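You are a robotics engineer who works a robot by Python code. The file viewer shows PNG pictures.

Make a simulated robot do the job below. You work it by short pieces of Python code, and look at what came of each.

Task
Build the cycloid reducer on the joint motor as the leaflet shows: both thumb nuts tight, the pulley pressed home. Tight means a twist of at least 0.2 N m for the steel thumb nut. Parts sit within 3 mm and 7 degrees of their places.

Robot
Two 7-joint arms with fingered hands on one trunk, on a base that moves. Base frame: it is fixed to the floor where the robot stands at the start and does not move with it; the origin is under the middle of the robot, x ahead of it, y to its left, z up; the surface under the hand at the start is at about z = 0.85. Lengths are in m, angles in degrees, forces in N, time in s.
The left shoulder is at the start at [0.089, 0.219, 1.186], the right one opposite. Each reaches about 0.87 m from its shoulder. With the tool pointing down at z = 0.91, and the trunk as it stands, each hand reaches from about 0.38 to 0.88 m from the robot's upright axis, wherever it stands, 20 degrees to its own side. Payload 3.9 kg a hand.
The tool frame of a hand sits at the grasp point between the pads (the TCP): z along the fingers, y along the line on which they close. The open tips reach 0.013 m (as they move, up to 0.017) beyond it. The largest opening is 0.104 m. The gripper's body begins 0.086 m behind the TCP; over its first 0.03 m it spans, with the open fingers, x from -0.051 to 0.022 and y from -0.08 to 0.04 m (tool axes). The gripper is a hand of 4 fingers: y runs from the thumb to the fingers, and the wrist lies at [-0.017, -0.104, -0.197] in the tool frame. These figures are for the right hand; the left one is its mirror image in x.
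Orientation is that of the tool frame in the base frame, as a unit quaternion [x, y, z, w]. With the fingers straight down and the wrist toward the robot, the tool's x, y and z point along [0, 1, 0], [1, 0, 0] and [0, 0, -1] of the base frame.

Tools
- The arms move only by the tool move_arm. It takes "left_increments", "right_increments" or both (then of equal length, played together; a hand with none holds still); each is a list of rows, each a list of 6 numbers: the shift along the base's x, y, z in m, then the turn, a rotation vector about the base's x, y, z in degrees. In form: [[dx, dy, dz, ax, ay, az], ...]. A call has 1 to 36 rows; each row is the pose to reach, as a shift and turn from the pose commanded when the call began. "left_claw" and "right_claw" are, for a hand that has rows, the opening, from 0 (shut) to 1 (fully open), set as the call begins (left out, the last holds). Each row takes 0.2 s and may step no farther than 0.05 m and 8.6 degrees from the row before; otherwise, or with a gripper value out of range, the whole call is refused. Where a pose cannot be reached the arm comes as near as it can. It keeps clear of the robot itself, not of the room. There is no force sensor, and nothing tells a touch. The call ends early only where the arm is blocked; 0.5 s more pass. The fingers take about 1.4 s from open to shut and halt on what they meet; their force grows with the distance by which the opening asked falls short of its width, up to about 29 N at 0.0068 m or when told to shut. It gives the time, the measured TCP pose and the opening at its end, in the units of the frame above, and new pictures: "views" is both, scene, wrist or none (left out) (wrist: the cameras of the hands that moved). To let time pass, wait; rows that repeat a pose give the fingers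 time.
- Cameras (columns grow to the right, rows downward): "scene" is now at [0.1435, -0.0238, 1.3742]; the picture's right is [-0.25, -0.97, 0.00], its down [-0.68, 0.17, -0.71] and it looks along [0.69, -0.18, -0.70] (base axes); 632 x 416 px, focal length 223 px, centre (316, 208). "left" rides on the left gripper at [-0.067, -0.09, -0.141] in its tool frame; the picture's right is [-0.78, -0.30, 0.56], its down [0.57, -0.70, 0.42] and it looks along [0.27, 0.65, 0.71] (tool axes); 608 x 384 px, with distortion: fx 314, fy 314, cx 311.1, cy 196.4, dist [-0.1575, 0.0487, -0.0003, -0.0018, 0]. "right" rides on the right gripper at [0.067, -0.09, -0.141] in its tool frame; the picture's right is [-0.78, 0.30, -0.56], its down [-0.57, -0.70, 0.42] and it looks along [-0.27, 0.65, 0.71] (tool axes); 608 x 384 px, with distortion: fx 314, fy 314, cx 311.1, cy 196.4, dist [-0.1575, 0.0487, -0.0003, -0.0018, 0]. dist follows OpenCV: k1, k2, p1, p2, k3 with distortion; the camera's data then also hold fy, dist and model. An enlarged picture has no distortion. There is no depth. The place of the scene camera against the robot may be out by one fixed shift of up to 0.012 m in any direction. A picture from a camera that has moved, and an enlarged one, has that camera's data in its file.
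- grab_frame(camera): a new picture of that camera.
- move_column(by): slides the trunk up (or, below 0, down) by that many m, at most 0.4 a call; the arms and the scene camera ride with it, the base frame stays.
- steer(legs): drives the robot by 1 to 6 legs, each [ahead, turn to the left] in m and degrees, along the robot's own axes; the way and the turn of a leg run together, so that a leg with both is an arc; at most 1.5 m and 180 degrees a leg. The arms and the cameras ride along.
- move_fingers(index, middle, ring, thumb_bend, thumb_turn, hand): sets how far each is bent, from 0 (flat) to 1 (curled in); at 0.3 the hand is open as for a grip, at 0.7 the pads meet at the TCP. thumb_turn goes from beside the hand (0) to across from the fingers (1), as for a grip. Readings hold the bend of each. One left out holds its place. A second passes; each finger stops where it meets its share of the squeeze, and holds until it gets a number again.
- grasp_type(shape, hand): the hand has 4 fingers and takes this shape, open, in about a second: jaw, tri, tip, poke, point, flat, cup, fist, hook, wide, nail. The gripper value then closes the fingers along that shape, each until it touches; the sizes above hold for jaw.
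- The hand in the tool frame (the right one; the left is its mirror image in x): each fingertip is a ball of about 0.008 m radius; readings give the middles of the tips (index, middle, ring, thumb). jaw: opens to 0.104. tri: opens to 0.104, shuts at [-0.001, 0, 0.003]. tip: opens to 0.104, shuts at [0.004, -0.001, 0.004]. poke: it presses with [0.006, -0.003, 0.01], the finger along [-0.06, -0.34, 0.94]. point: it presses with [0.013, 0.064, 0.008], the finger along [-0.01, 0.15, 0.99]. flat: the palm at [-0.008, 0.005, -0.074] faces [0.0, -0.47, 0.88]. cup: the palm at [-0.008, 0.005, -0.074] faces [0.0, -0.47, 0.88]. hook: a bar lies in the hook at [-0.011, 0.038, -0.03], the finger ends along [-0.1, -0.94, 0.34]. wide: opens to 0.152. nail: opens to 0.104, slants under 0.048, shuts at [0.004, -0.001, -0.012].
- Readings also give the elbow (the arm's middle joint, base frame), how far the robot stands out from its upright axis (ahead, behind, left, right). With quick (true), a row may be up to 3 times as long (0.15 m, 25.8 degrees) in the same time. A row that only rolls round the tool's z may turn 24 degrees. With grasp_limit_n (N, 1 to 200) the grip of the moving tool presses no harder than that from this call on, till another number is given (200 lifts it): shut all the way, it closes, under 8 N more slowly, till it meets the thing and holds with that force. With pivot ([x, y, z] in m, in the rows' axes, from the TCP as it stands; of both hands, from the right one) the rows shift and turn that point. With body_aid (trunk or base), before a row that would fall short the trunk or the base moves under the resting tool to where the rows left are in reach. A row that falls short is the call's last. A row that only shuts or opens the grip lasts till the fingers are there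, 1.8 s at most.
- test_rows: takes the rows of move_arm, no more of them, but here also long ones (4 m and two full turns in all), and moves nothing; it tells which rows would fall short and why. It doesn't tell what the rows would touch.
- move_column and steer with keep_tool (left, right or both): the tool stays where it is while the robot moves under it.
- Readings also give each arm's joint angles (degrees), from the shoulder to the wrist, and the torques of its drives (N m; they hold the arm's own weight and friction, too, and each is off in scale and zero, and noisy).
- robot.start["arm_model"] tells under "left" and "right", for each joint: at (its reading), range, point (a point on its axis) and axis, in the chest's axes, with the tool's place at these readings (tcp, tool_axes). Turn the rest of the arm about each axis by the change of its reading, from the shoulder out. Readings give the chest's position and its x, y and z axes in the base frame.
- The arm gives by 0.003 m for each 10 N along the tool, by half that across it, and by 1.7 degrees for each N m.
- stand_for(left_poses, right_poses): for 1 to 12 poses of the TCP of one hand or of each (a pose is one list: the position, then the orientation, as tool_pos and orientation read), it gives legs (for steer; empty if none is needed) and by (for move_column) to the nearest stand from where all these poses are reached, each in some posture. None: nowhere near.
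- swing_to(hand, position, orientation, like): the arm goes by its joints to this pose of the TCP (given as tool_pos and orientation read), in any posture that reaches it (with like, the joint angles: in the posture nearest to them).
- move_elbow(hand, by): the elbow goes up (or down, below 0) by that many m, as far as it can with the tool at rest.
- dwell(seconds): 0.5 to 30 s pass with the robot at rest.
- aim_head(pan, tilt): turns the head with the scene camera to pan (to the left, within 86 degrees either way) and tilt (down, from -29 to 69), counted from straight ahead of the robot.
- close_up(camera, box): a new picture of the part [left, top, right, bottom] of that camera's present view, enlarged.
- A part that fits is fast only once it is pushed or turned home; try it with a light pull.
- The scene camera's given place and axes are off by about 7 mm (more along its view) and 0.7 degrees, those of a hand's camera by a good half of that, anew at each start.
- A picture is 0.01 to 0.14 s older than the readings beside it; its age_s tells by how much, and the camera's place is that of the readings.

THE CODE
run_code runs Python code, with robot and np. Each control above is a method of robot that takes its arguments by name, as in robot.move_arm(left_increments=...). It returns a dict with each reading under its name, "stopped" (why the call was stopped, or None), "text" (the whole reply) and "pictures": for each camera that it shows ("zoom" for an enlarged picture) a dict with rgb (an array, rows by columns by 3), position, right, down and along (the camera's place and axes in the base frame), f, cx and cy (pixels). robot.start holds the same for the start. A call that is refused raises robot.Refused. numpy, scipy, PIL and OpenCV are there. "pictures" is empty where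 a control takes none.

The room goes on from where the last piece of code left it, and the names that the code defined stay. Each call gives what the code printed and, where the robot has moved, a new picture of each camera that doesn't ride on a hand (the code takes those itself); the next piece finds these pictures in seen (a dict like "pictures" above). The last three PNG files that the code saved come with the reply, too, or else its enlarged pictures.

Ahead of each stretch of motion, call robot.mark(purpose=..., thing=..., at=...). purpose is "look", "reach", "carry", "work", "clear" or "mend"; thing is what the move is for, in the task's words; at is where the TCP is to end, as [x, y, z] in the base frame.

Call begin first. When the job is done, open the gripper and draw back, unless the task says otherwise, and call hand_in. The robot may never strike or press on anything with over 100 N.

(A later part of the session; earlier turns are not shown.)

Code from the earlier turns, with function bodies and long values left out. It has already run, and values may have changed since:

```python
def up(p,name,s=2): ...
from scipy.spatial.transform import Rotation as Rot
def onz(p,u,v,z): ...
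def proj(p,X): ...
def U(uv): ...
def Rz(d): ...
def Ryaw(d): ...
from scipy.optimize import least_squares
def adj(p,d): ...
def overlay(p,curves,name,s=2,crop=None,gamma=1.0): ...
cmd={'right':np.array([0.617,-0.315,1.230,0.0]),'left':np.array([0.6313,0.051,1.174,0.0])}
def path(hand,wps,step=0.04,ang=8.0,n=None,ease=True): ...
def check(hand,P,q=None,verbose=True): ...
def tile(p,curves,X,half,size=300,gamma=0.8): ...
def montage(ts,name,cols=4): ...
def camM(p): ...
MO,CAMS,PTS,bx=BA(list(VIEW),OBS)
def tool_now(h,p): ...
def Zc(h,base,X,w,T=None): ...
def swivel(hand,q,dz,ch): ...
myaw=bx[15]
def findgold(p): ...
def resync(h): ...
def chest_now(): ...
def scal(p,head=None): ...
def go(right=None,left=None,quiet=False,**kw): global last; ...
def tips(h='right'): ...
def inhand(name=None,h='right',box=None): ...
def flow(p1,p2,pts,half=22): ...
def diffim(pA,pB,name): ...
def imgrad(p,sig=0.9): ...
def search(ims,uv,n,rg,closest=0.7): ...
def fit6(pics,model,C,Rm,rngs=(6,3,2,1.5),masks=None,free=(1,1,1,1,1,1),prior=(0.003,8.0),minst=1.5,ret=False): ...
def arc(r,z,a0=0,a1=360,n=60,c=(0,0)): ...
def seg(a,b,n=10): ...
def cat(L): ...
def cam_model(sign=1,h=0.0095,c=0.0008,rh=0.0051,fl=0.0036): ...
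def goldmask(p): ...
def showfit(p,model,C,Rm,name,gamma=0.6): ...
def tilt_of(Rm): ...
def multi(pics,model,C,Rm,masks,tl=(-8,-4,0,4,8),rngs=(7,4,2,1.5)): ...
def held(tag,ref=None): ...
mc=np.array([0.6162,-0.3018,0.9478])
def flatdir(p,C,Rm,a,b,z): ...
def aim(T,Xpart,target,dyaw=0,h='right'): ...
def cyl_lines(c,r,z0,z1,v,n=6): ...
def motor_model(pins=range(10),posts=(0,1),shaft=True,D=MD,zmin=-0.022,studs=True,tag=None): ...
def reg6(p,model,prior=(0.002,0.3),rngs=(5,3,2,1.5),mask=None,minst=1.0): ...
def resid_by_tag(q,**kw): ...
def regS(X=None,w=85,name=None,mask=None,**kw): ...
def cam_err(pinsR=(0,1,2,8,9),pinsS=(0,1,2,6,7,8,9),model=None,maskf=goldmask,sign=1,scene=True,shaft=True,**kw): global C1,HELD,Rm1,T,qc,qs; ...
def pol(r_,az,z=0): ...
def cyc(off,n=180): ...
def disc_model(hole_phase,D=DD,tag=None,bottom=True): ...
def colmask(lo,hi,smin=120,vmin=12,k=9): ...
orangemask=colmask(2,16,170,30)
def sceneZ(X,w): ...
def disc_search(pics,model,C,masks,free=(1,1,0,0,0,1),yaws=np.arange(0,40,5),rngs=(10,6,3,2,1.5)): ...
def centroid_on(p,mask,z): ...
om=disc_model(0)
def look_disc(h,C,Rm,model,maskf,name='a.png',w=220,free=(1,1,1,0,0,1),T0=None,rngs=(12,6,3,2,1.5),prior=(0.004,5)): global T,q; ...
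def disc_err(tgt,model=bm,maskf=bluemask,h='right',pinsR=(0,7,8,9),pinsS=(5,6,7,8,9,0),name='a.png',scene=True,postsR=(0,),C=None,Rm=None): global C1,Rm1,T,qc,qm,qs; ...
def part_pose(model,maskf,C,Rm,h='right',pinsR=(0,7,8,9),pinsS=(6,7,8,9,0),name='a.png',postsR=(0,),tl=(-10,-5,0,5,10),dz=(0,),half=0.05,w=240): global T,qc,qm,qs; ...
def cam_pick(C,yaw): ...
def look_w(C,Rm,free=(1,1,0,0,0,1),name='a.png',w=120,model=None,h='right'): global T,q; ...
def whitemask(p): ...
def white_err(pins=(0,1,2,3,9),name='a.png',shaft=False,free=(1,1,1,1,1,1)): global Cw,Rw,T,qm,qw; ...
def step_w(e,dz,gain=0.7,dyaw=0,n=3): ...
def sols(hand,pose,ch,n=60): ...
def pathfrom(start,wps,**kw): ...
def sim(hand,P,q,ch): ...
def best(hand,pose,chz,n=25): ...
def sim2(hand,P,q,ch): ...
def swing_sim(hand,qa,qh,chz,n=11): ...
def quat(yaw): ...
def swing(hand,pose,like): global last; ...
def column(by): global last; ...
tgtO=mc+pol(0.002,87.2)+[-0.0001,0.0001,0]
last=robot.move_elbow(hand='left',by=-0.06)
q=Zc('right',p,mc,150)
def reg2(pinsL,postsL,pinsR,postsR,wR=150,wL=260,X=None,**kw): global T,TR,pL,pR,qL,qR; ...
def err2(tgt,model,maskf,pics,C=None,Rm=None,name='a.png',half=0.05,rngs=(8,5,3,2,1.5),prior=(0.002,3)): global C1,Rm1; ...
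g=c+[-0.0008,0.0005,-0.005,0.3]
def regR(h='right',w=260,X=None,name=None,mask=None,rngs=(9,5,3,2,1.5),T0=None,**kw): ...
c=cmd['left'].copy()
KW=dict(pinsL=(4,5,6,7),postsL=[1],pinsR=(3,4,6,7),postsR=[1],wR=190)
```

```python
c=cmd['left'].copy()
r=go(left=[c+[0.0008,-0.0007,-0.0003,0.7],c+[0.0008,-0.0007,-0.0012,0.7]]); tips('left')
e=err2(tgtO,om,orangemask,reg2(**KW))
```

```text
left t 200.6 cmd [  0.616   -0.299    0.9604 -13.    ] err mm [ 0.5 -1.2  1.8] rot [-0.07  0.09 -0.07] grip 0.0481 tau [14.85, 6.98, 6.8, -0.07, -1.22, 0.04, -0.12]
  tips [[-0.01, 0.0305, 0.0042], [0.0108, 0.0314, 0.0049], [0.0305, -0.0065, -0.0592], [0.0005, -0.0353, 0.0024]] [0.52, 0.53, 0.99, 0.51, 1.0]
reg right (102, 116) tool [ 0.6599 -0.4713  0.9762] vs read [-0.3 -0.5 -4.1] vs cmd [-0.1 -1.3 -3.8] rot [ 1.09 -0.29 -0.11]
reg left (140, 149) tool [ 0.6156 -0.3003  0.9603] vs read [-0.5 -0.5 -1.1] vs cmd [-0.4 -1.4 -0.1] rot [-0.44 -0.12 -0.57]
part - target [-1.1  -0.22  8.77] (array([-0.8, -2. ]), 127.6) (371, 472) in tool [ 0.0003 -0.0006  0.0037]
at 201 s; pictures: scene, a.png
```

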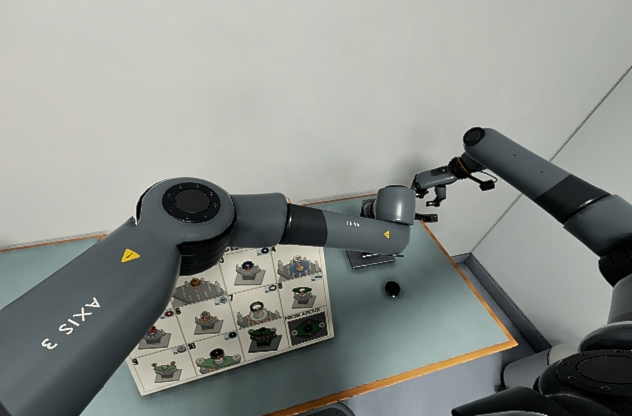

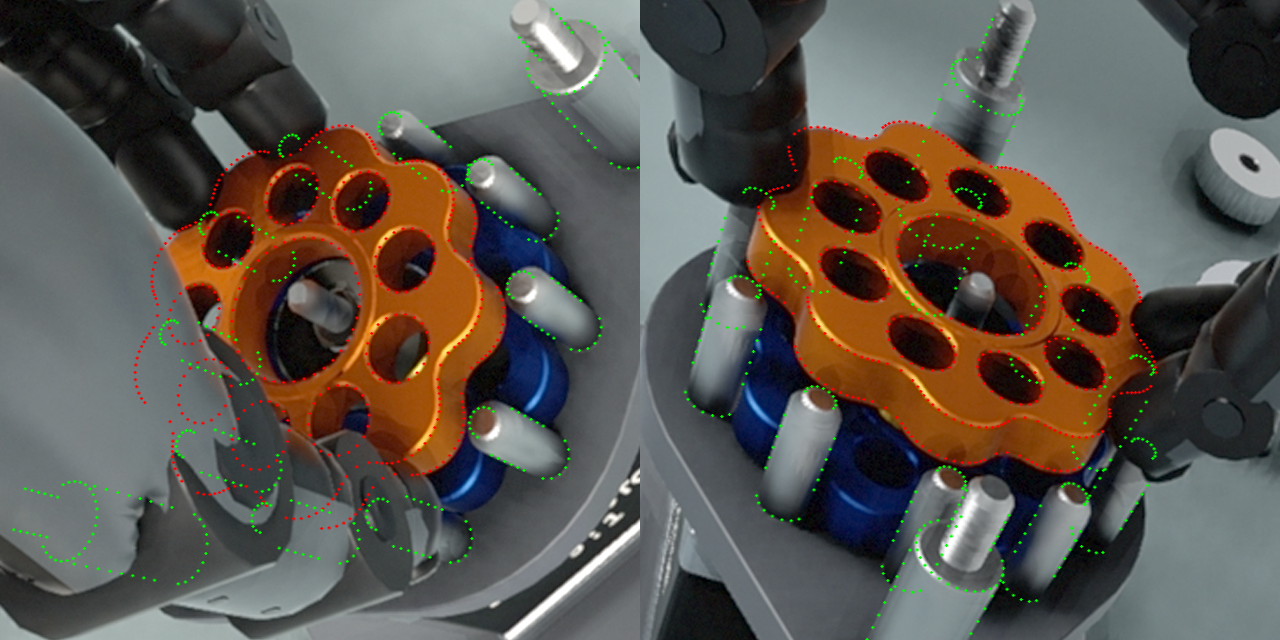

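```python
c=cmd['left'].copy()
r=go(left=[c+[0.0011,0.0001,-0.0002,-0.1]]); tips('left')
e=err2(tgtO,om,orangemask,reg2(**KW))
```

```text
left t 201.0 cmd [  0.6171  -0.2989   0.9602 -13.1   ] err mm [-0.6 -2.1  2.2] rot [-0.07  0.09  0.03] grip 0.0478 tau [13.96, 6.82, 6.41, -0.57, -1.18, -0.07, -0.25]
  tips [[-0.01, 0.0305, 0.0042], [0.0107, 0.0295, 0.004], [0.0305, -0.0065, -0.0592], [0.0005, -0.0353, 0.0024]] [0.52, 0.53, 0.99, 0.51, 1.0]
reg right (104, 115) tool [ 0.6587 -0.471   0.9758] vs read [ 0.2 -0.5 -4.9] vs cmd [-1.3 -1.  -4.2] rot [ 1.17 -0.45 -0.08]
reg left (122, 140) tool [ 0.6161 -0.3015  0.9601] vs read [-0.2 -0.2 -1. ] vs cmd [-1.  -2.6 -0.1] rot [-0.54 -0.15 -0.51]
part - target [-0.72 -1.22  8.54] (array([-1. , -2.2]), 127.6) (380, 495) in tool [ 0.0004 -0.0008  0.0038]
at 201 s; pictures: scene, a.png
```

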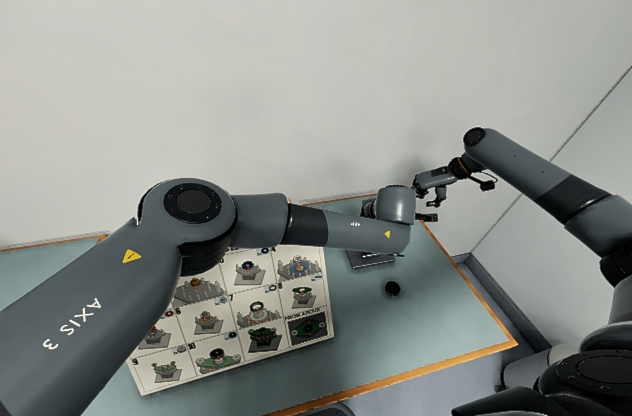

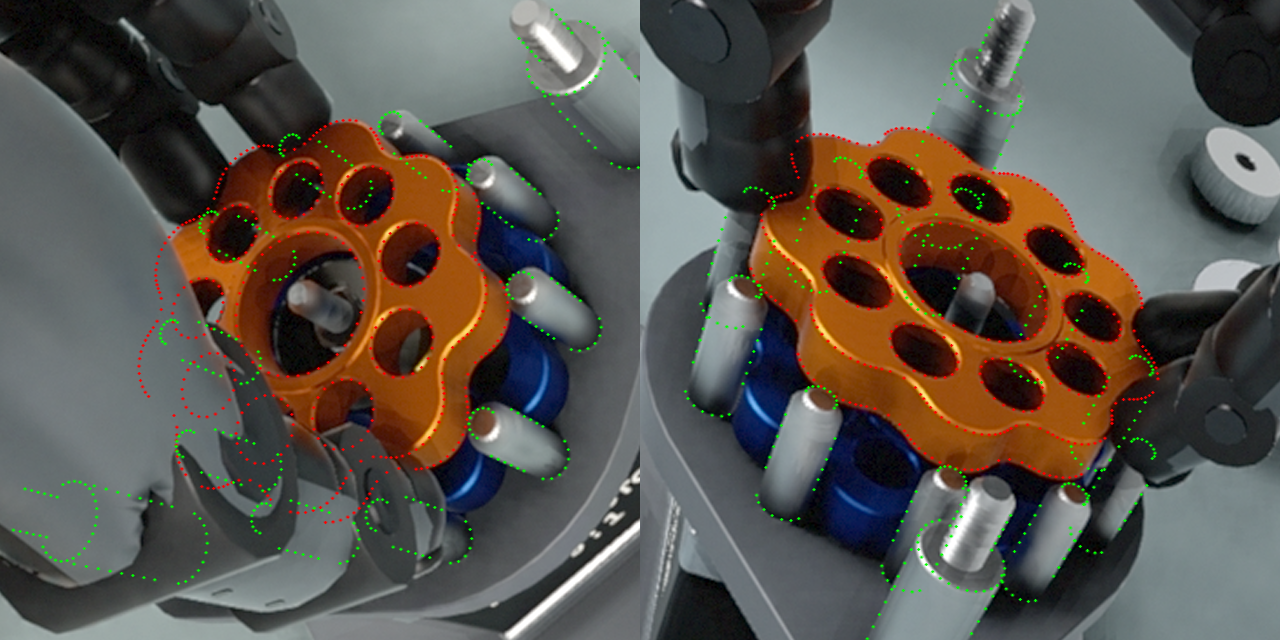

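```python
robot.mark(purpose='clear',thing='orange disc',at=[0.617,-0.299,0.962])
c=cmd['left'].copy()
r=go(left=[c+[0,0.0003,0.001,0]],left_claw=0.56); tips('left')
pics=reg2(**KW); ms=[orangemask(p) for p in pics]
def pose_search(pics,model,ms,C0,R0,zs,tls=(-6,0,6),name='a.png',half=0.05,rngs=(8,4,2,1.5)):
    out=[fit6(pics,model,C0+[0,0,z],Rot.from_rotvec(np.radians([b,a,0])).as_matrix()@R0,rngs=rngs,masks=ms) for z in zs for a in tls for b in tls]
    out.sort(key=lambda o:-o[2][0])
    for o in out[:3]: print(np.round((o[0]-mc)*1e3,2),tilt_of(o[1]),o[2])
    C1,Rm1,_=out[0]
    montage([tile(p,[C1+model(Rm1.T@(p['position']-C1))[0]@Rm1.T],C0,half,640,0.6) for p in pics],name,len(pics)); return C1,Rm1
C1,Rm1=pose_search(pics,om,ms,tgtO,Rz(87.2),(-0.003,0.001,0.004,0.006))
```

```text
left t 201.6 cmd [  0.6171  -0.2986   0.9612 -13.1   ] err mm [0.1 0.7 0.7] rot [-0.07  0.09  0.03] grip 0.0506 tau [15.67, 6.99, 7.81, -0.5, -1.36, -0.12, -0.2]
  tips [[-0.01, 0.0324, 0.004], [0.0109, 0.0317, 0.0035], [0.0305, -0.0065, -0.0592], [-0.0004, -0.0358, 0.0033]] [0.51, 0.52, 0.99, 0.49, 1.0]
reg right (107, 122) tool [ 0.6603 -0.4709  0.9757] vs read [-0.8 -0.5 -4.9] vs cmd [ 0.3 -0.9 -4.3] rot [ 1.01 -0.08 -0.11]
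reg left (140, 159) tool [ 0.6174 -0.2993  0.9608] vs read [-0.3 -1.  -1.5] vs cmd [ 0.3 -0.7 -0.5] rot [-0.57 -0.1  -0.66]
[ 0.08  1.87 -2.63] (array([-0. , -0.8]), 87.8) (362, 475)
[ 0.07  1.88 -2.64] (array([ 0.1, -0.8]), 87.8) (362, 474)
[ 0.07  1.88 -2.64] (array([ 0.1, -0.8]), 87.8) (360, 476)
at 202 s; pictures: scene, a.png
```

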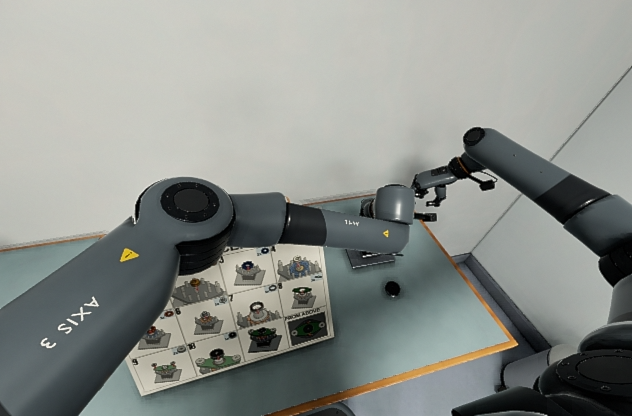

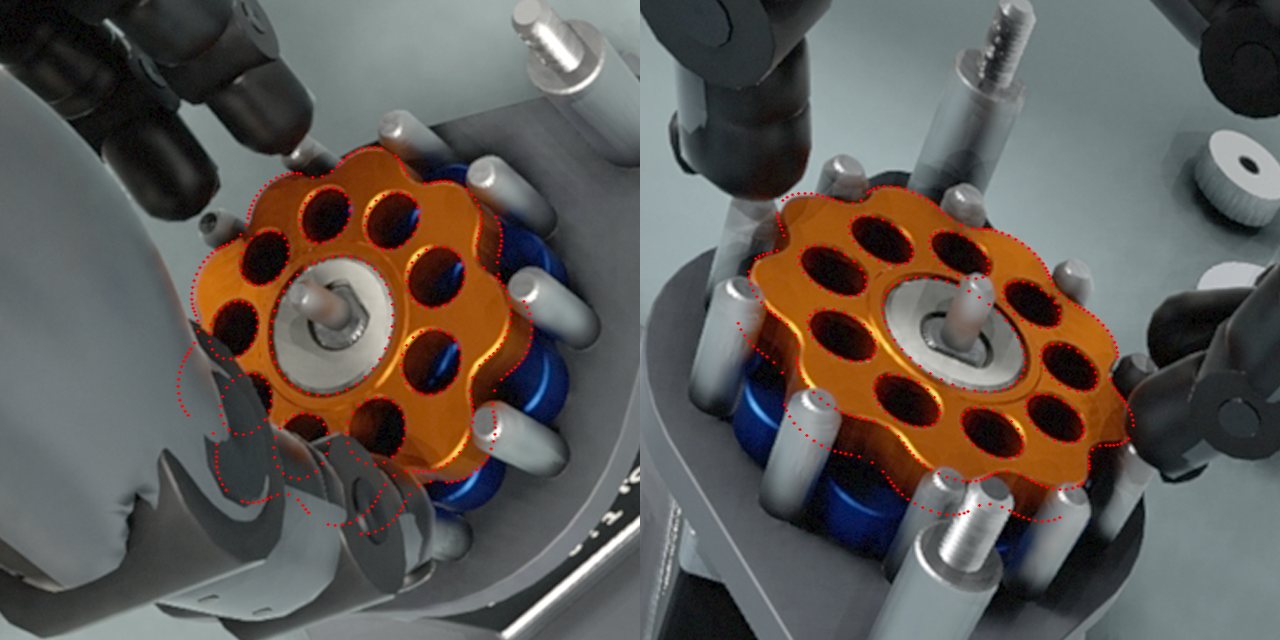

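```python
ORANGE=(C1.copy(),Rm1.copy())
qa=np.array(last['left_joint angles']); ch=chest_now()
for yb in (-30,-45,-55,-65):
    PB=path('left',[[0.619,-0.297,0.995,-14],[0.66,-0.25,1.035,-20],[0.705,-0.12,1.065,-32],[0.74,0.08,1.08,yb*0.9],[0.79,0.27,1.04,yb],[0.803,0.299,0.94,yb]],step=0.045)
    o=sim2('left',PB,qa,ch)
    if o is None: print(yb,None); continue
    print(yb,len(PB),np.round(o[0]),o[1:])
    for de in (0,0.02,0.04):
        o2=sim2('left',np.linspace([0.803,0.299,0.94,yb],[0.803,0.299,0.862,yb],4),swivel('left',o[0],de,ch),ch); print('    ',de,None if o2 is None else (np.round(o2[0]),o2[1:]))
```

```text
-30 19 [ 74.  65. -92.  78. 104. -29.  -9.] ({'fore': 0.097, 'upper': 0.188, 'hand': 0.121, 'cam': 0.098, 'wrist': 0.097}, 19, 29)
     0 (array([ 67.,  57., -91.,  68., 106., -25., -15.]), ({'fore': 0.064, 'upper': 0.203, 'hand': 0.177, 'cam': 0.141, 'wrist': 0.144}, 55, 25))
     0.02 (array([ 72.,  56., -99.,  67., 115., -22., -19.]), ({'fore': 0.068, 'upper': 0.203, 'hand': 0.177, 'cam': 0.141, 'wrist': 0.146}, 45, 22))
     0.04 (array([  76.,   55., -107.,   65.,  127.,  -20.,  -25.]), ({'fore': 0.073, 'upper': 0.202, 'hand': 0.177, 'cam': 0.141, 'wrist': 0.152}, 34, 20))
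-45 19 [ 70.  61. -82.  66. 119. -42. -40.] ({'fore': 0.097, 'upper': 0.188, 'hand': 0.121, 'cam': 0.098, 'wrist': 0.097}, 19, 40)
     0 (array([ 63.,  52., -79.,  54., 121., -39., -49.]), ({'fore': 0.077, 'upper': 0.178, 'hand': 0.202, 'cam': 0.142, 'wrist': 0.18}, 43, 39))
     0.02 (array([ 68.,  51., -88.,  53., 131., -37., -53.]), ({'fore': 0.082, 'upper': 0.178, 'hand': 0.202, 'cam': 0.142, 'wrist': 0.184}, 33, 37))
     0.04 (array([ 73.,  50., -99.,  50., 144., -36., -59.]), ({'fore': 0.088, 'upper': 0.176, 'hand': 0.202, 'cam': 0.142, 'wrist': 0.191}, 20, 36))
-55 19 [ 69.  56. -76.  57. 124. -51. -56.] ({'fore': 0.098, 'upper': 0.188, 'hand': 0.121, 'cam': 0.098, 'wrist': 0.098}, 19, 40)
     0 (array([ 63.,  45., -73.,  41., 125., -51., -66.]), ({'fore': 0.074, 'upper': 0.152, 'hand': 0.22, 'cam': 0.149, 'wrist': 0.204}, 39, 50))
     0.02 (array([ 67.,  45., -84.,  39., 136., -49., -69.]), ({'fore': 0.079, 'upper': 0.151, 'hand': 0.22, 'cam': 0.149, 'wrist': 0.209}, 28, 48))
     0.04 (array([ 72.,  43., -97.,  35., 150., -49., -74.]), ({'fore': 0.083, 'upper': 0.149, 'hand': 0.22, 'cam': 0.149, 'wrist': 0.215}, 13, 47))
-65 19 [ 69.  50. -72.  45. 125. -62. -69.] ({'fore': 0.098, 'upper': 0.177, 'hand': 0.121, 'cam': 0.099, 'wrist': 0.098}, 19, 40)
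     0 None
     0.02 None
     0.04 None
at 202 s; pictures: none, as the robot has not moved
```

```python
robot.mark(purpose='reach',thing='bearing',at=[0.804,0.299,0.862])
yb=-45
PB=path('left',[[0.6175,-0.298,0.99,-13.5],[0.66,-0.25,1.035,-20],[0.705,-0.12,1.065,-32],[0.74,0.08,1.08,yb*0.9],[0.79,0.27,1.04,yb],[0.803,0.299,0.94,yb]],step=0.045)
print(np.round(PB[:4],3))
r=go(left=PB); print(last['left_joint angles'])
p=robot.grab_frame(camera='left')['pictures']['left']; T=tool_now('left',p); qb=Zc('left',p,[0.804,0.299,0.857],130,T); up(qb,'a.png')
p=robot.grab_frame(camera='right')['pictures']['right']; up(p,'c.png')
TR,qR,pR=regR('right',pins=(3,4,6,7,8),posts=[0,1],shaft=False,w=190)
qh=Zc('right',pR,[0.727,-0.169,0.873],70,TR); overlay(qh,[],'b.png',gamma=0.7)
```

```text
[[  0.617  -0.298   0.985 -13.376]
 [  0.635  -0.28    1.017 -16.202]
 [  0.66   -0.25    1.035 -20.031]
 [  0.677  -0.212   1.048 -24.151]]
left t 206.0 cmd [  0.803   0.299   0.94  -45.   ] err mm [-0.4  0.8  0.9] rot [ 0.15 -0.06  0.03] grip 0.0601 tau [19.83, 10.23, 8.06, 0.5, -0.56, 0.78, -0.1]
[69.4, 61.7, -80.6, 67.5, 118.2, -41.9, -39.1]
reg right (154, 184) tool [ 0.6598 -0.4708  0.9765] vs read [ 0.3 -0.3 -2.8] vs cmd [-0.2 -0.8 -3.5] rot [ 0.46 -0.05 -0.14]
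at 206 s; pictures: scene, a.png, c.png, b.png
```

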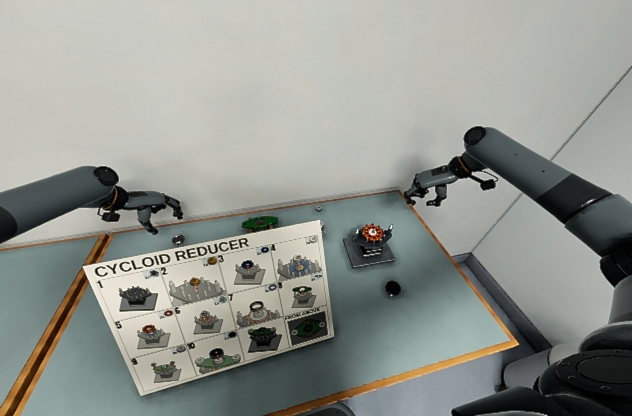

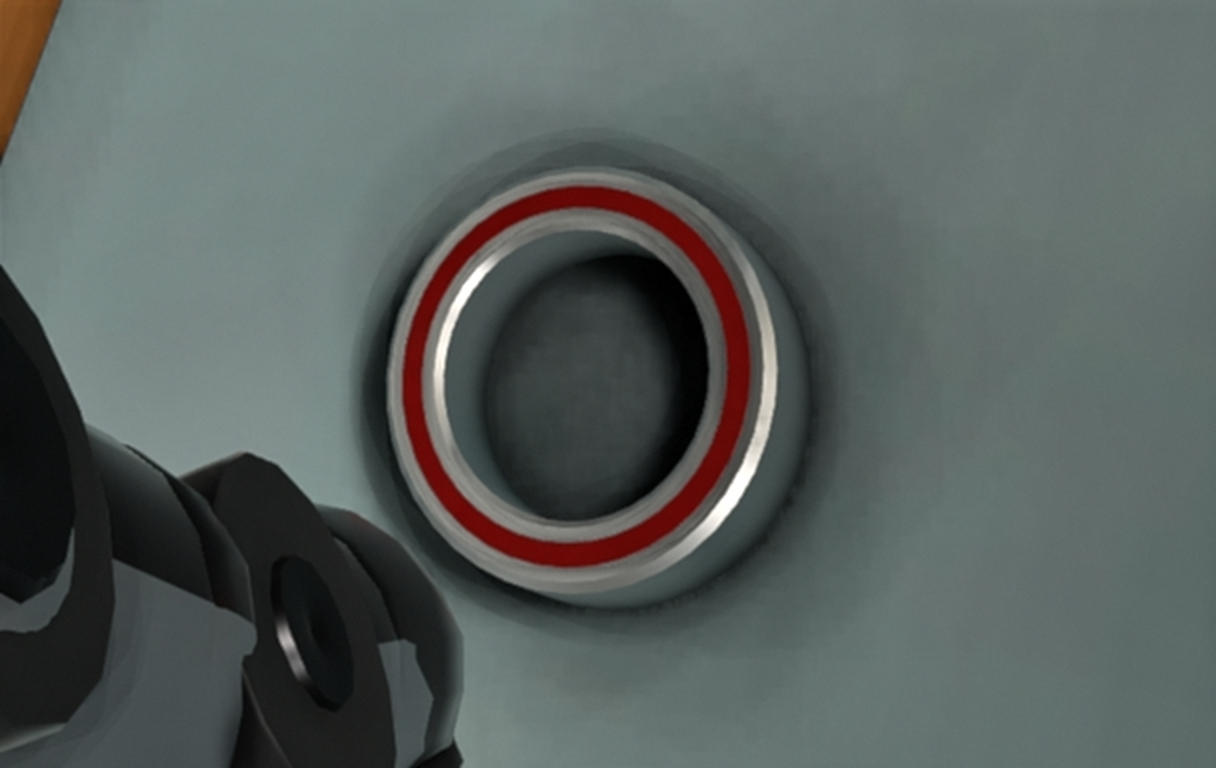

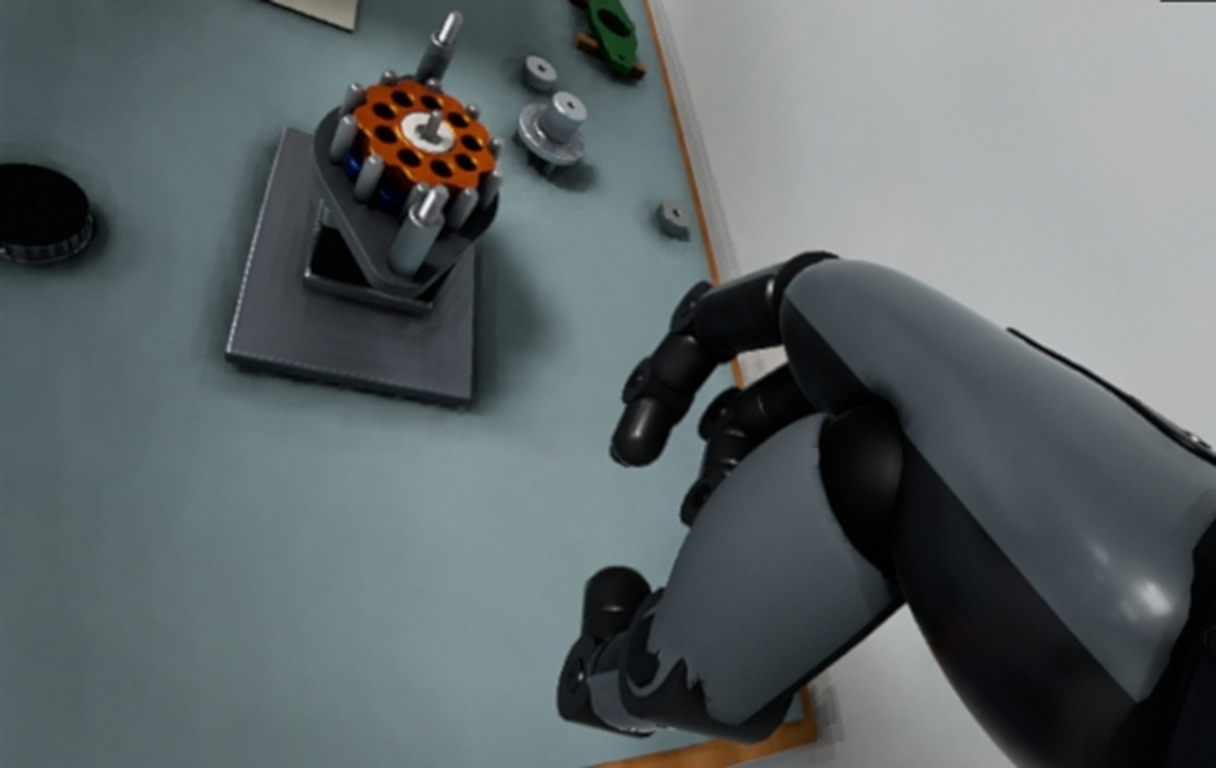

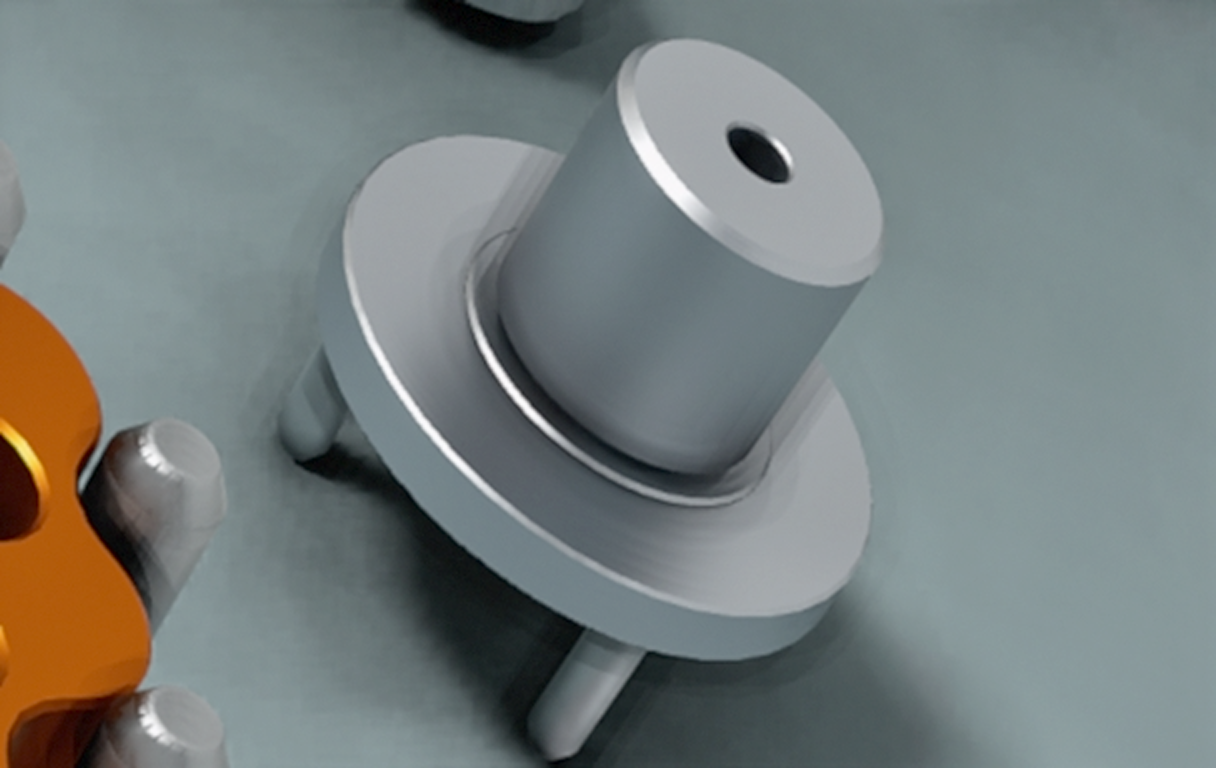

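```python
A=onz(qh,*U((309,452)),0.85); B=onz(qh,*U((557,748)),0.85); print(A,B,np.linalg.norm(A-B))
for z in (0.896,0.898,0.9,0.902,0.904): print(z,onz(qh,*U((760,153)),z))
HP=dict(rf=0.0235,zf0=0.019,zf1=0.024,rsh=0.0145,zsh=0.025,rb=0.0125,zt=0.048,ch=0.001,rbore=0.0027,Rp=0.019,rp=0.0027,tip=0.002)
def hub_model(D=HP,pins=(0,1,2),parts=('top','boss','sh','fl','pins'),tag=None,zpin_max=None):
    """origin at the pin tips' level, on the axis; x toward pin 0"""
    def m(v):
        L=[]; tg=[]; az=np.degrees(np.arctan2(v[1],v[0])); el=np.arctan2(v[2]-D['zf0'],np.hypot(v[0],v[1]))
        def add(l,t): L.append(l); tg.extend([t]*len(l[0]))
        if 'top' in parts:
            add(arc(D['rb']-D['ch'],D['zt'],az-75,az+76,60),'top'); add(arc(D['rb'],D['zt']-D['ch'],az-90,az+91,60),'top2')
            if el>0.8: add(arc(D['rb'],D['zt']-D['ch'],az+95,az+266,60),'top2')
            else: add(arc(D['rb']-D['ch'],D['zt'],az+110,az+251,60),'top')
            add(arc(D['rbore'],D['zt']-0.0002,0,360,20),'bore')
        if 'boss' in parts:
            for l in cyl_lines((0,0),D['rb'],D['zsh']+0.002,D['zt']-0.002,v,12): add(l,'boss')
            add(arc(D['rb'],D['zsh'],az-80,az+81,50),'bossfoot')
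        if 'sh' in parts: add(arc(D['rsh'],D['zsh']-0.0002,az-100,az+101,60),'sh')
        if 'fl' in parts:
            add(arc(D['rf'],D['zf1']-0.0003,az-140,az+141,90),'fl'); add(arc(D['rf'],D['zf0']+0.0003,az-80,az+81,90),'fl0')
        if 'pins' in parts:
            for k in pins:
                c=pol(D['Rp'],120*k)[:2]; a2=np.degrees(np.arctan2(v[1]-c[1],v[0]-c[0]))
                ls=cyl_lines(c,D['rp'],D['tip'],D['zf0'],v,14)+[arc(D['rp']-0.0012,0,a2-60,a2+61,12,c)]
                for P,Tn in ls:
                    s=(D['zf0']-P[:,2])/(v[2]-P[:,2]); H=P[:,:2]+(v[:2]-P[:,:2])*s[:,None]; keep=np.linalg.norm(H,axis=1)>D['rf']+0.0007
                    add((P[keep],Tn[keep]),'pin')
        if tag is not None: tag[:]=tg
        return cat(L)
    return m
mid=(A+B)/2; d=(B-A)/np.linalg.norm(B-A); n=np.array([-d[1],d[0],0]); Ch=mid+n*0.0095; print(Ch,np.degrees(np.arctan2(*(B-Ch)[1::-1])),np.degrees(np.arctan2(*(A-Ch)[1::-1])))
Rh=Rz(np.degrees(np.arctan2(*(B-Ch)[1::-1]))); showfit(qh,hub_model(),Ch,Rh,'a.png',gamma=0.7)
```

```text
[ 0.7102 -0.1612  0.85  ] [ 0.7318 -0.1859  0.85  ] 0.03286649220222038
0.896 [ 0.7283 -0.1644  0.896 ]
0.898 [ 0.7268 -0.1676  0.898 ]
0.9 [ 0.7253 -0.1707  0.9   ]
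0.902 [ 0.7237 -0.1738  0.902 ]
0.904 [ 0.7222 -0.177   0.904 ]
[ 0.7281 -0.1673  0.85  ] -78.83599594381617 161.22810640794876
at 206 s; pictures: a.png
```

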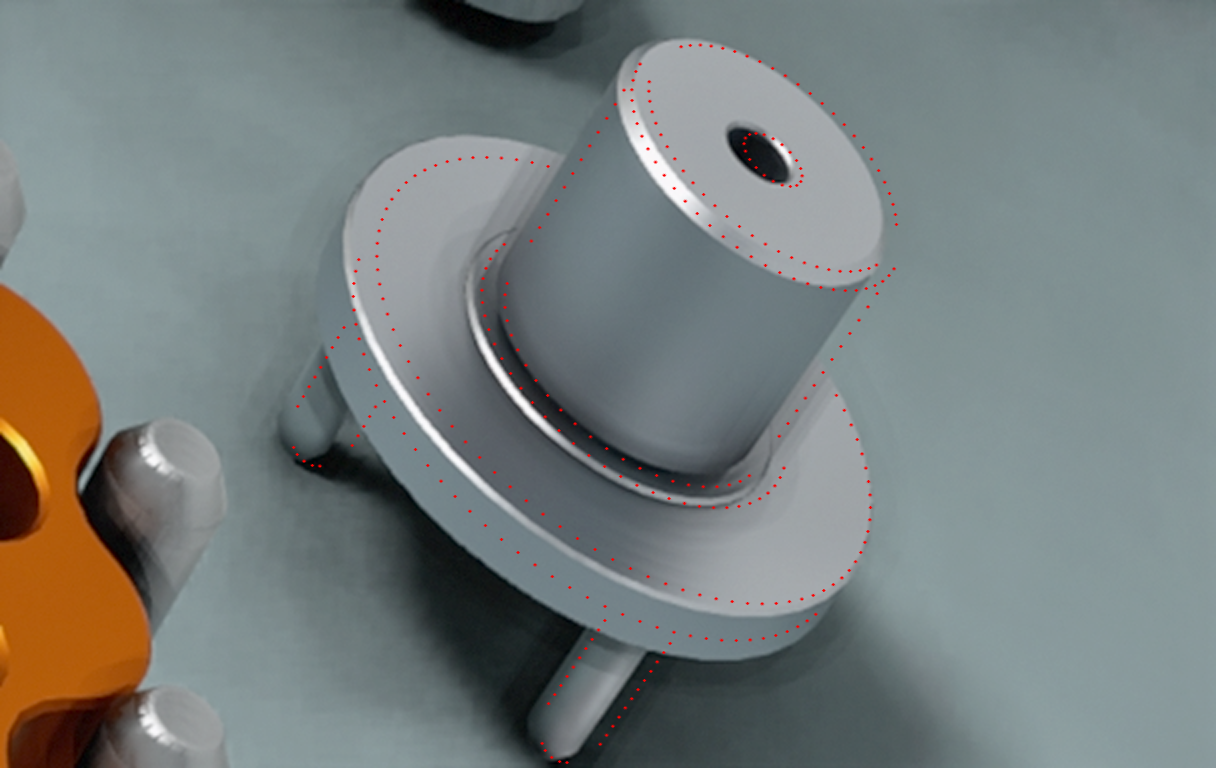

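```python
def fit_shape(pics,mf,D,keys,C,Rm,free=(1,1,0,0,0,1),rngs=(14,8,5,3,2,1.5),sig=0.002,minst=1.0):
    D=dict(D); D0=dict(D); IM=[imgrad(p) for p in pics]; free=np.array(free,float); C=np.array(C,float)
    for rg in rngs:
        dat=[]
        for j,p in enumerate(pics):
            v=Rm.T@(p['position']-C); P,Tn=mf(D)(v); dP=[]
            for k in keys:
                for s_ in (1e-6,-1e-6,1e-8):
                    P2,_=mf({**D,k:D[k]+s_})(v)
                    if P2.shape==P.shape: dP.append((P2-P)/s_); break
            dP=np.array(dP); X=C+P@Rm.T; uv=proj(p,X); t=proj(p,X+1e-4*Tn@Rm.T)-uv; t/=np.linalg.norm(t,axis=1)[:,None]; n=np.c_[t[:,1],-t[:,0]]
            E,st=search(IM[j],uv,n,rg); H,W=p['rgb'].shape[:2]; ok=(st>minst)&(uv[:,0]>4)&(uv[:,0]<W-5)&(uv[:,1]>4)&(uv[:,1]<H-5)
            dat.append((p,P[ok],dP[:,ok],E[ok],n[ok]))
        def f(x):
            y=x[:6]*free; Cx=C+y[:3]*1e-3; Rx=Rot.from_rotvec(np.radians(y[3:])).as_matrix()@Rm; dk=x[6:]*1e-3
            return np.concatenate([((proj(p,Cx+(P+np.tensordot(dk,dP,1))@Rx.T)-E)*n).sum(1) for p,P,dP,E,n in dat]+[0.05*x[:6],0.5*np.array([(D[k]+dk[i]-D0[k])/sig for i,k in enumerate(keys)])])
        s=least_squares(f,np.zeros(6+len(keys)),loss='cauchy',f_scale=max(0.4,rg/5)); y=s.x[:6]*free
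        C=C+y[:3]*1e-3; Rm=Rot.from_rotvec(np.radians(y[3:])).as_matrix()@Rm
        for i,k in enumerate(keys): D[k]+=s.x[6+i]*1e-3
    res=np.abs(s.fun[:-6-len(keys)]); return C,Rm,D,(int((res<0.7).sum()),len(res))
H0=dict(HP,rf=0.025,zf0=0.0188,zf1=0.024)
Ch2,Rh2,HP2,info=fit_shape([qh],lambda D:hub_model(D),H0,['rf','zf0','zf1','rsh','zsh','rb','zt','rbore','rp'],Ch+[-0.0011,0.0004,0],Rh,rngs=(5,4,3,2,1.5))
print(Ch2,tilt_of(Rh2),{k:round(v*1e3,2) for k,v in HP2.items()},info); showfit(qh,hub_model(HP2),Ch2,Rh2,'a.png',gamma=0.7)
```

```text
[ 0.7268 -0.1675  0.85  ] (array([0., 0.]), -78.6) {'rf': np.float64(24.73), 'zf0': np.float64(17.57), 'zf1': np.float64(24.23), 'rsh': np.float64(15.01), 'zsh': np.float64(25.92), 'rb': np.float64(12.45), 'zt': np.float64(47.94), 'ch': 1.0, 'rbore': np.float64(2.8), 'Rp': 19.0, 'rp': np.float64(2.55), 'tip': 2.0} (236, 277)
at 206 s; pictures: a.png
```

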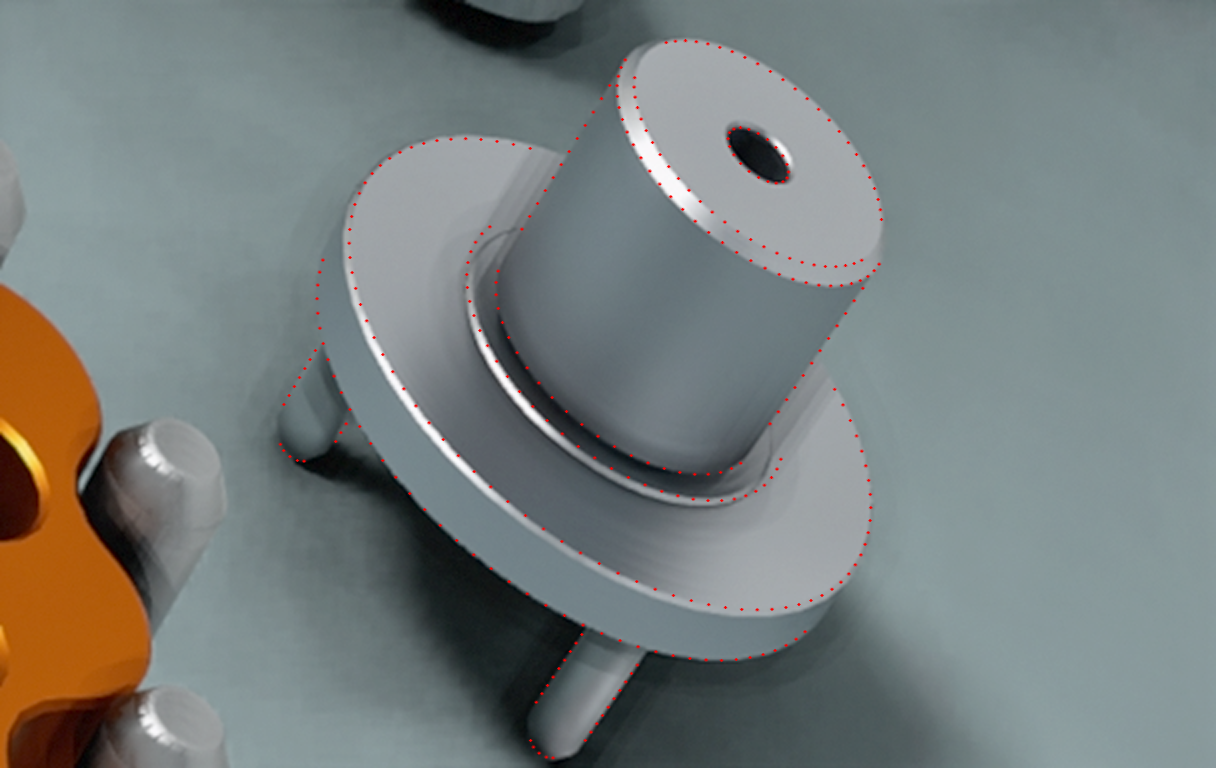

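```python
HP=dict(rf=0.0248,zf0=0.0178,zf1=0.024,rsh=0.015,zsh=0.026,rb=0.01245,zt=0.048,ch=0.001,rbore=0.0028,Rp=0.019,rp=0.0025,tip=0.002); hm=hub_model(HP)
Ch,Rh=Ch2,Rh2
robot.mark(purpose='reach',thing='hub',at=[0.727,-0.1675,0.891])
last=robot.grasp_type(shape='tri',hand='right')
hovH=[Ch[0],Ch[1],0.92,45]
P=path('right',[[0.70,-0.38,1.0,55],[0.724,-0.24,0.985,48],[0.727,-0.178,0.945,45],hovH],step=0.04); q_=check('right',P); check('right',[[Ch[0],Ch[1],0.89,45]],q_)
r=go(right=P,right_claw=0.42); tips()
def look_hub(C,Rm,free=(1,1,0,0,0,1),name='a.png',w=220,T0=None,rngs=(10,6,3,2,1.5),mask=None):
    global T,q
    p=robot.grab_frame(camera='right')['pictures']['right']; T=T0 or tool_now('right',p); q=Zc('right',p,C+[0,0,0.025],w,T)
    out=[fit6([q],hm,C+[a,b,0],Rm,rngs=rngs,free=free,prior=(0.004,4),masks=[mask]) for a in (-0.0015,0,0.0015) for b in (-0.0015,0,0.0015)]
    C1,Rm1,info=max(out,key=lambda o:o[2][0]); print('tool',T[0],'hub',C1,tilt_of(Rm1),info,'in tool',T[1].T@(C1-T[0])); showfit(q,hm,C1,Rm1,name,gamma=0.7); return C1,Rm1
Ch,Rh=look_hub(Ch,Rh)
```

```text
right 11 rows; min clearance {'fore': 0.113, 'wrist': 0.113, 'upper': 0.351, 'hand': 0.173, 'cam': 0.102, 'low': 1.126, 'motor': 0.146} end q [ 39.  53. -47.  98.  65. -52.  -1.] elbow [ 0.3592 -0.4276  1.1388]
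right 1 rows; min clearance {'fore': 0.116, 'wrist': 0.116, 'upper': 0.345, 'hand': 0.177, 'cam': 0.115, 'low': 1.114, 'motor': 0.118} end q [ 38.  51. -49.  95.  63. -49.  -2.] elbow [ 0.3577 -0.4213  1.1276]
right t 209.8 cmd [ 0.7268 -0.1675  0.92   45.    ] err mm [ 1.5  0.9 -0.1] rot [-0.19 -0.17  0.23] grip 0.0433 tau [13.14, 7.19, 8.35, 4.46, -0.74, 0.81, 0.09]
  tips [[0.009, 0.0311, 0.0047], [-0.0108, 0.0293, 0.0041], [-0.0299, -0.0068, -0.0545], [0.001, -0.0308, 0.0025]] [0.53, 0.53, 0.95, 0.53, 1.0]
tool [ 0.7285 -0.1673  0.9192] hub [ 0.7253 -0.1695  0.85  ] (array([0., 0.]), -80.1) (169, 217) in tool [ 0.0011 -0.0038  0.0692]
at 210 s; pictures: scene, a.png
```

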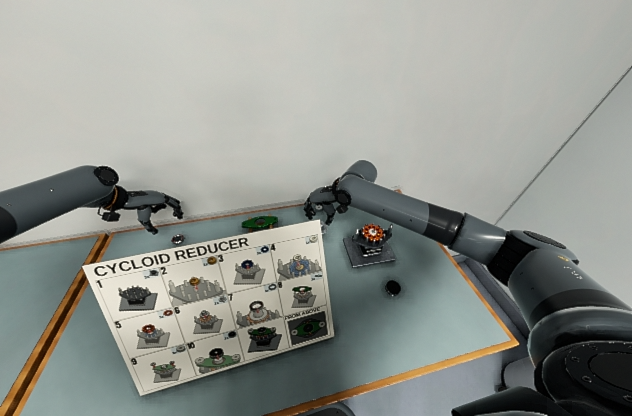

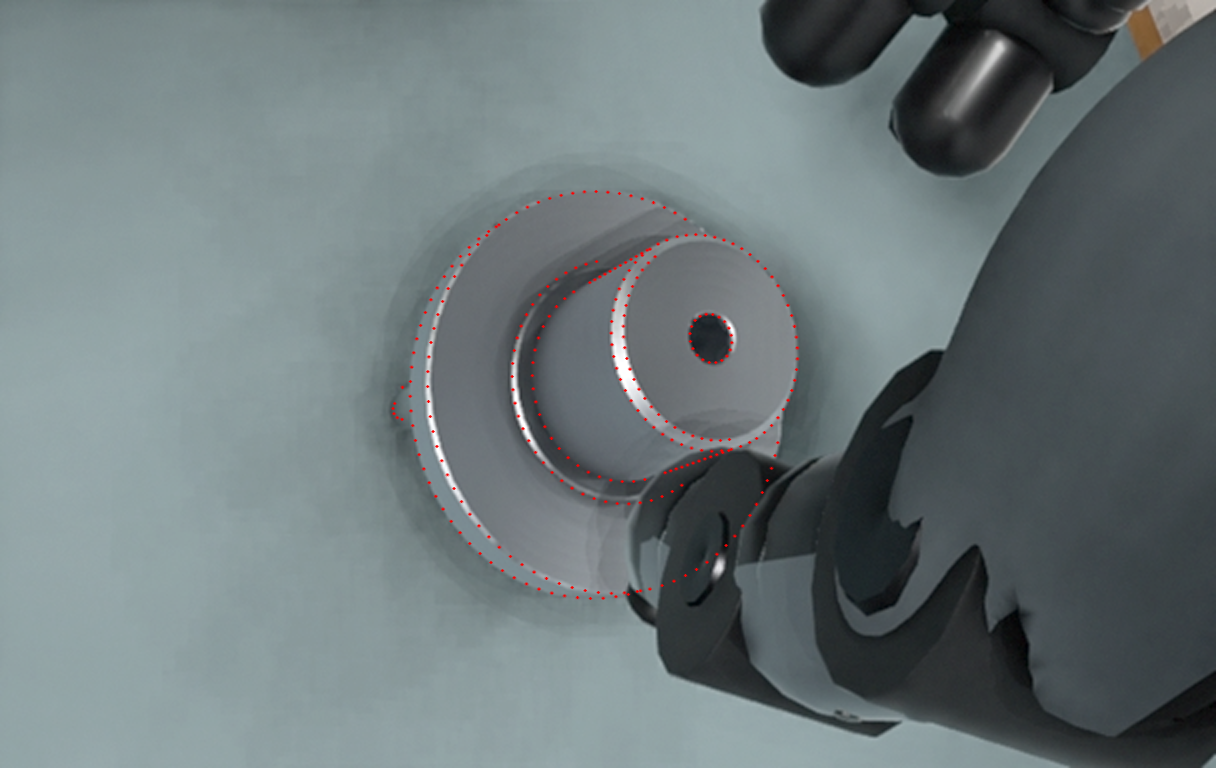

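```python
g=aim(T,T[0]+T[1]@np.array([-0.0008,-0.0015,0.042]),Ch); c=cmd['right'].copy(); print(g,g-c)
d=(g-c); d[:2]*=0.75
r=go(right=[c+d*[0.6,0.6,0.3,0],c+d*[1,1,0.65,0],c+d*[1,1,0.9,0],c+d],right_claw=0.36); tips()
Ch,Rh=look_hub(Ch,Rh,free=(1,1,1,0,0,1))
```

```text
[ 0.7239 -0.168   0.8928 45.    ] [-0.0029 -0.0004 -0.0272  0.    ]
right t 210.9 cmd [ 0.7246 -0.1679  0.8928 45.    ] err mm [ 1.5 -0.1  0.3] rot [-0.19 -0.17  0.23] grip 0.037 tau [12.95, 6.12, 8.52, 4.36, -0.75, 0.82, 0.07]
  tips [[0.0086, 0.0259, 0.0034], [-0.0112, 0.0264, 0.0032], [-0.0299, -0.0068, -0.0545], [0.0001, -0.0274, 0.0031]] [0.56, 0.56, 0.95, 0.55, 1.0]
tool [ 0.7258 -0.1677  0.8939] hub [ 0.7268 -0.1689  0.8481] (array([0., 0.]), -79.2) (177, 200) in tool [-0.0014 -0.0001  0.0458]
at 211 s; pictures: scene, a.png
```

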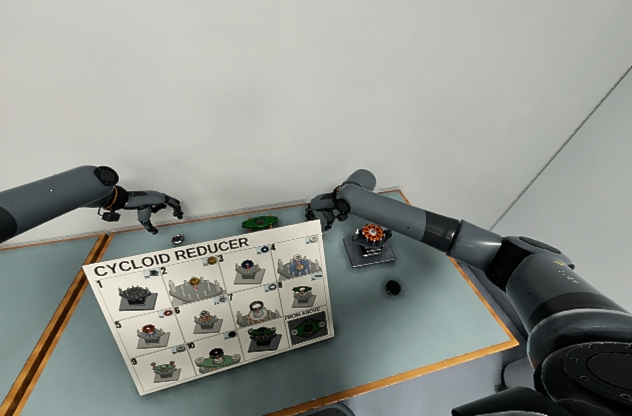

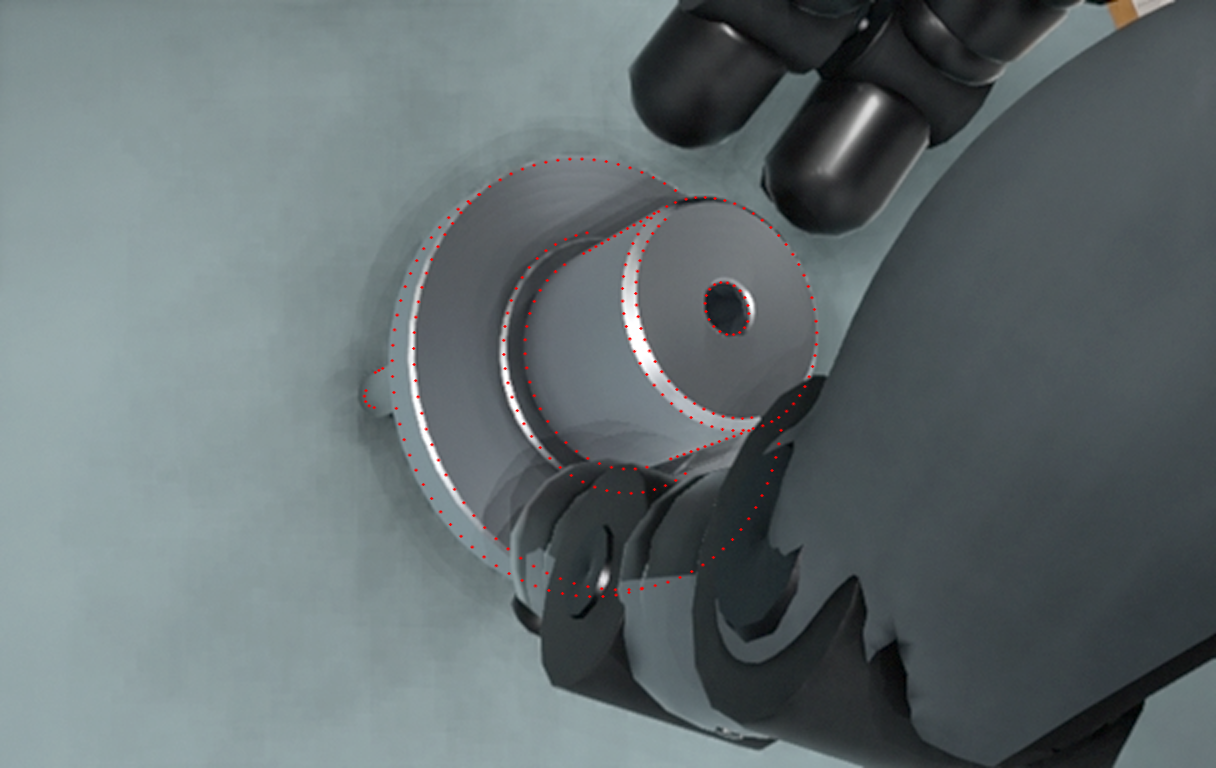

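```python
Cx,Rx_,D_,info=fit_shape([q],lambda D:hub_model(D),dict(HP,rf=0.025),['rf','zf0','zf1','rsh','zsh','rb','zt','rbore'],np.r_[0.7255,-0.1693,0.85],Rh,rngs=(5,4,3,2,1.5),sig=0.0005)
print(Cx,tilt_of(Rx_),{k:round(float(v)*1e3,2) for k,v in D_.items()},info,'in tool',T[1].T@(Cx-T[0]))
c=cmd['right'].copy()
r=go(right=[c+[0,0,-0.002,0]])
r=go(right=[cmd['right'].copy()],right_claw=0.0,grasp_limit_n=8); tips()
HP.update(rf=0.0249,zf0=0.0176); hm=hub_model(HP)
Ch,Rh=look_hub(np.r_[0.7255,-0.1693,0.85],Rh,free=(1,1,1,1,1,1))
```

```text
[ 0.7251 -0.1691  0.85  ] (array([0., 0.]), -78.3) {'rf': 24.41, 'zf0': 17.49, 'zf1': 24.74, 'rsh': 15.21, 'zsh': 26.57, 'rb': 12.35, 'zt': 48.36, 'ch': 1.0, 'rbore': 2.79, 'Rp': 19.0, 'rp': 2.5, 'tip': 2.0} (206, 238) in tool [-0.0003 -0.0014  0.0439]
right t 211.5 cmd [ 0.7246 -0.1679  0.8908 45.    ] err mm [ 0.3 -1.   0.3] rot [-0.19 -0.17  0.23] grip 0.037 tau [12.76, 6.13, 8.27, 4.25, -0.63, 0.77, -0.01]
right t 212.8 cmd [ 0.7246 -0.1679  0.8908 45.    ] err mm [ 0.2 -0.9  0.3] rot [-0.19 -0.17  0.23] grip 0.0172 tau [13.11, 6.13, 8.05, 4.38, -0.68, 0.78, 0.04]
  tips [[0.0082, 0.0143, 0.0041], [-0.0109, 0.0137, 0.0034], [-0.0299, -0.0068, -0.0545], [-0.0004, -0.0217, 0.0027]] [0.64, 0.65, 0.95, 0.62, 1.0]
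tool [ 0.7252 -0.1686  0.8908] hub [ 0.7248 -0.1696  0.8494] (array([-0.9, -0.3]), -78.7) (148, 178) in tool [-0.0001 -0.001   0.0414]
at 213 s; pictures: scene, a.png
```

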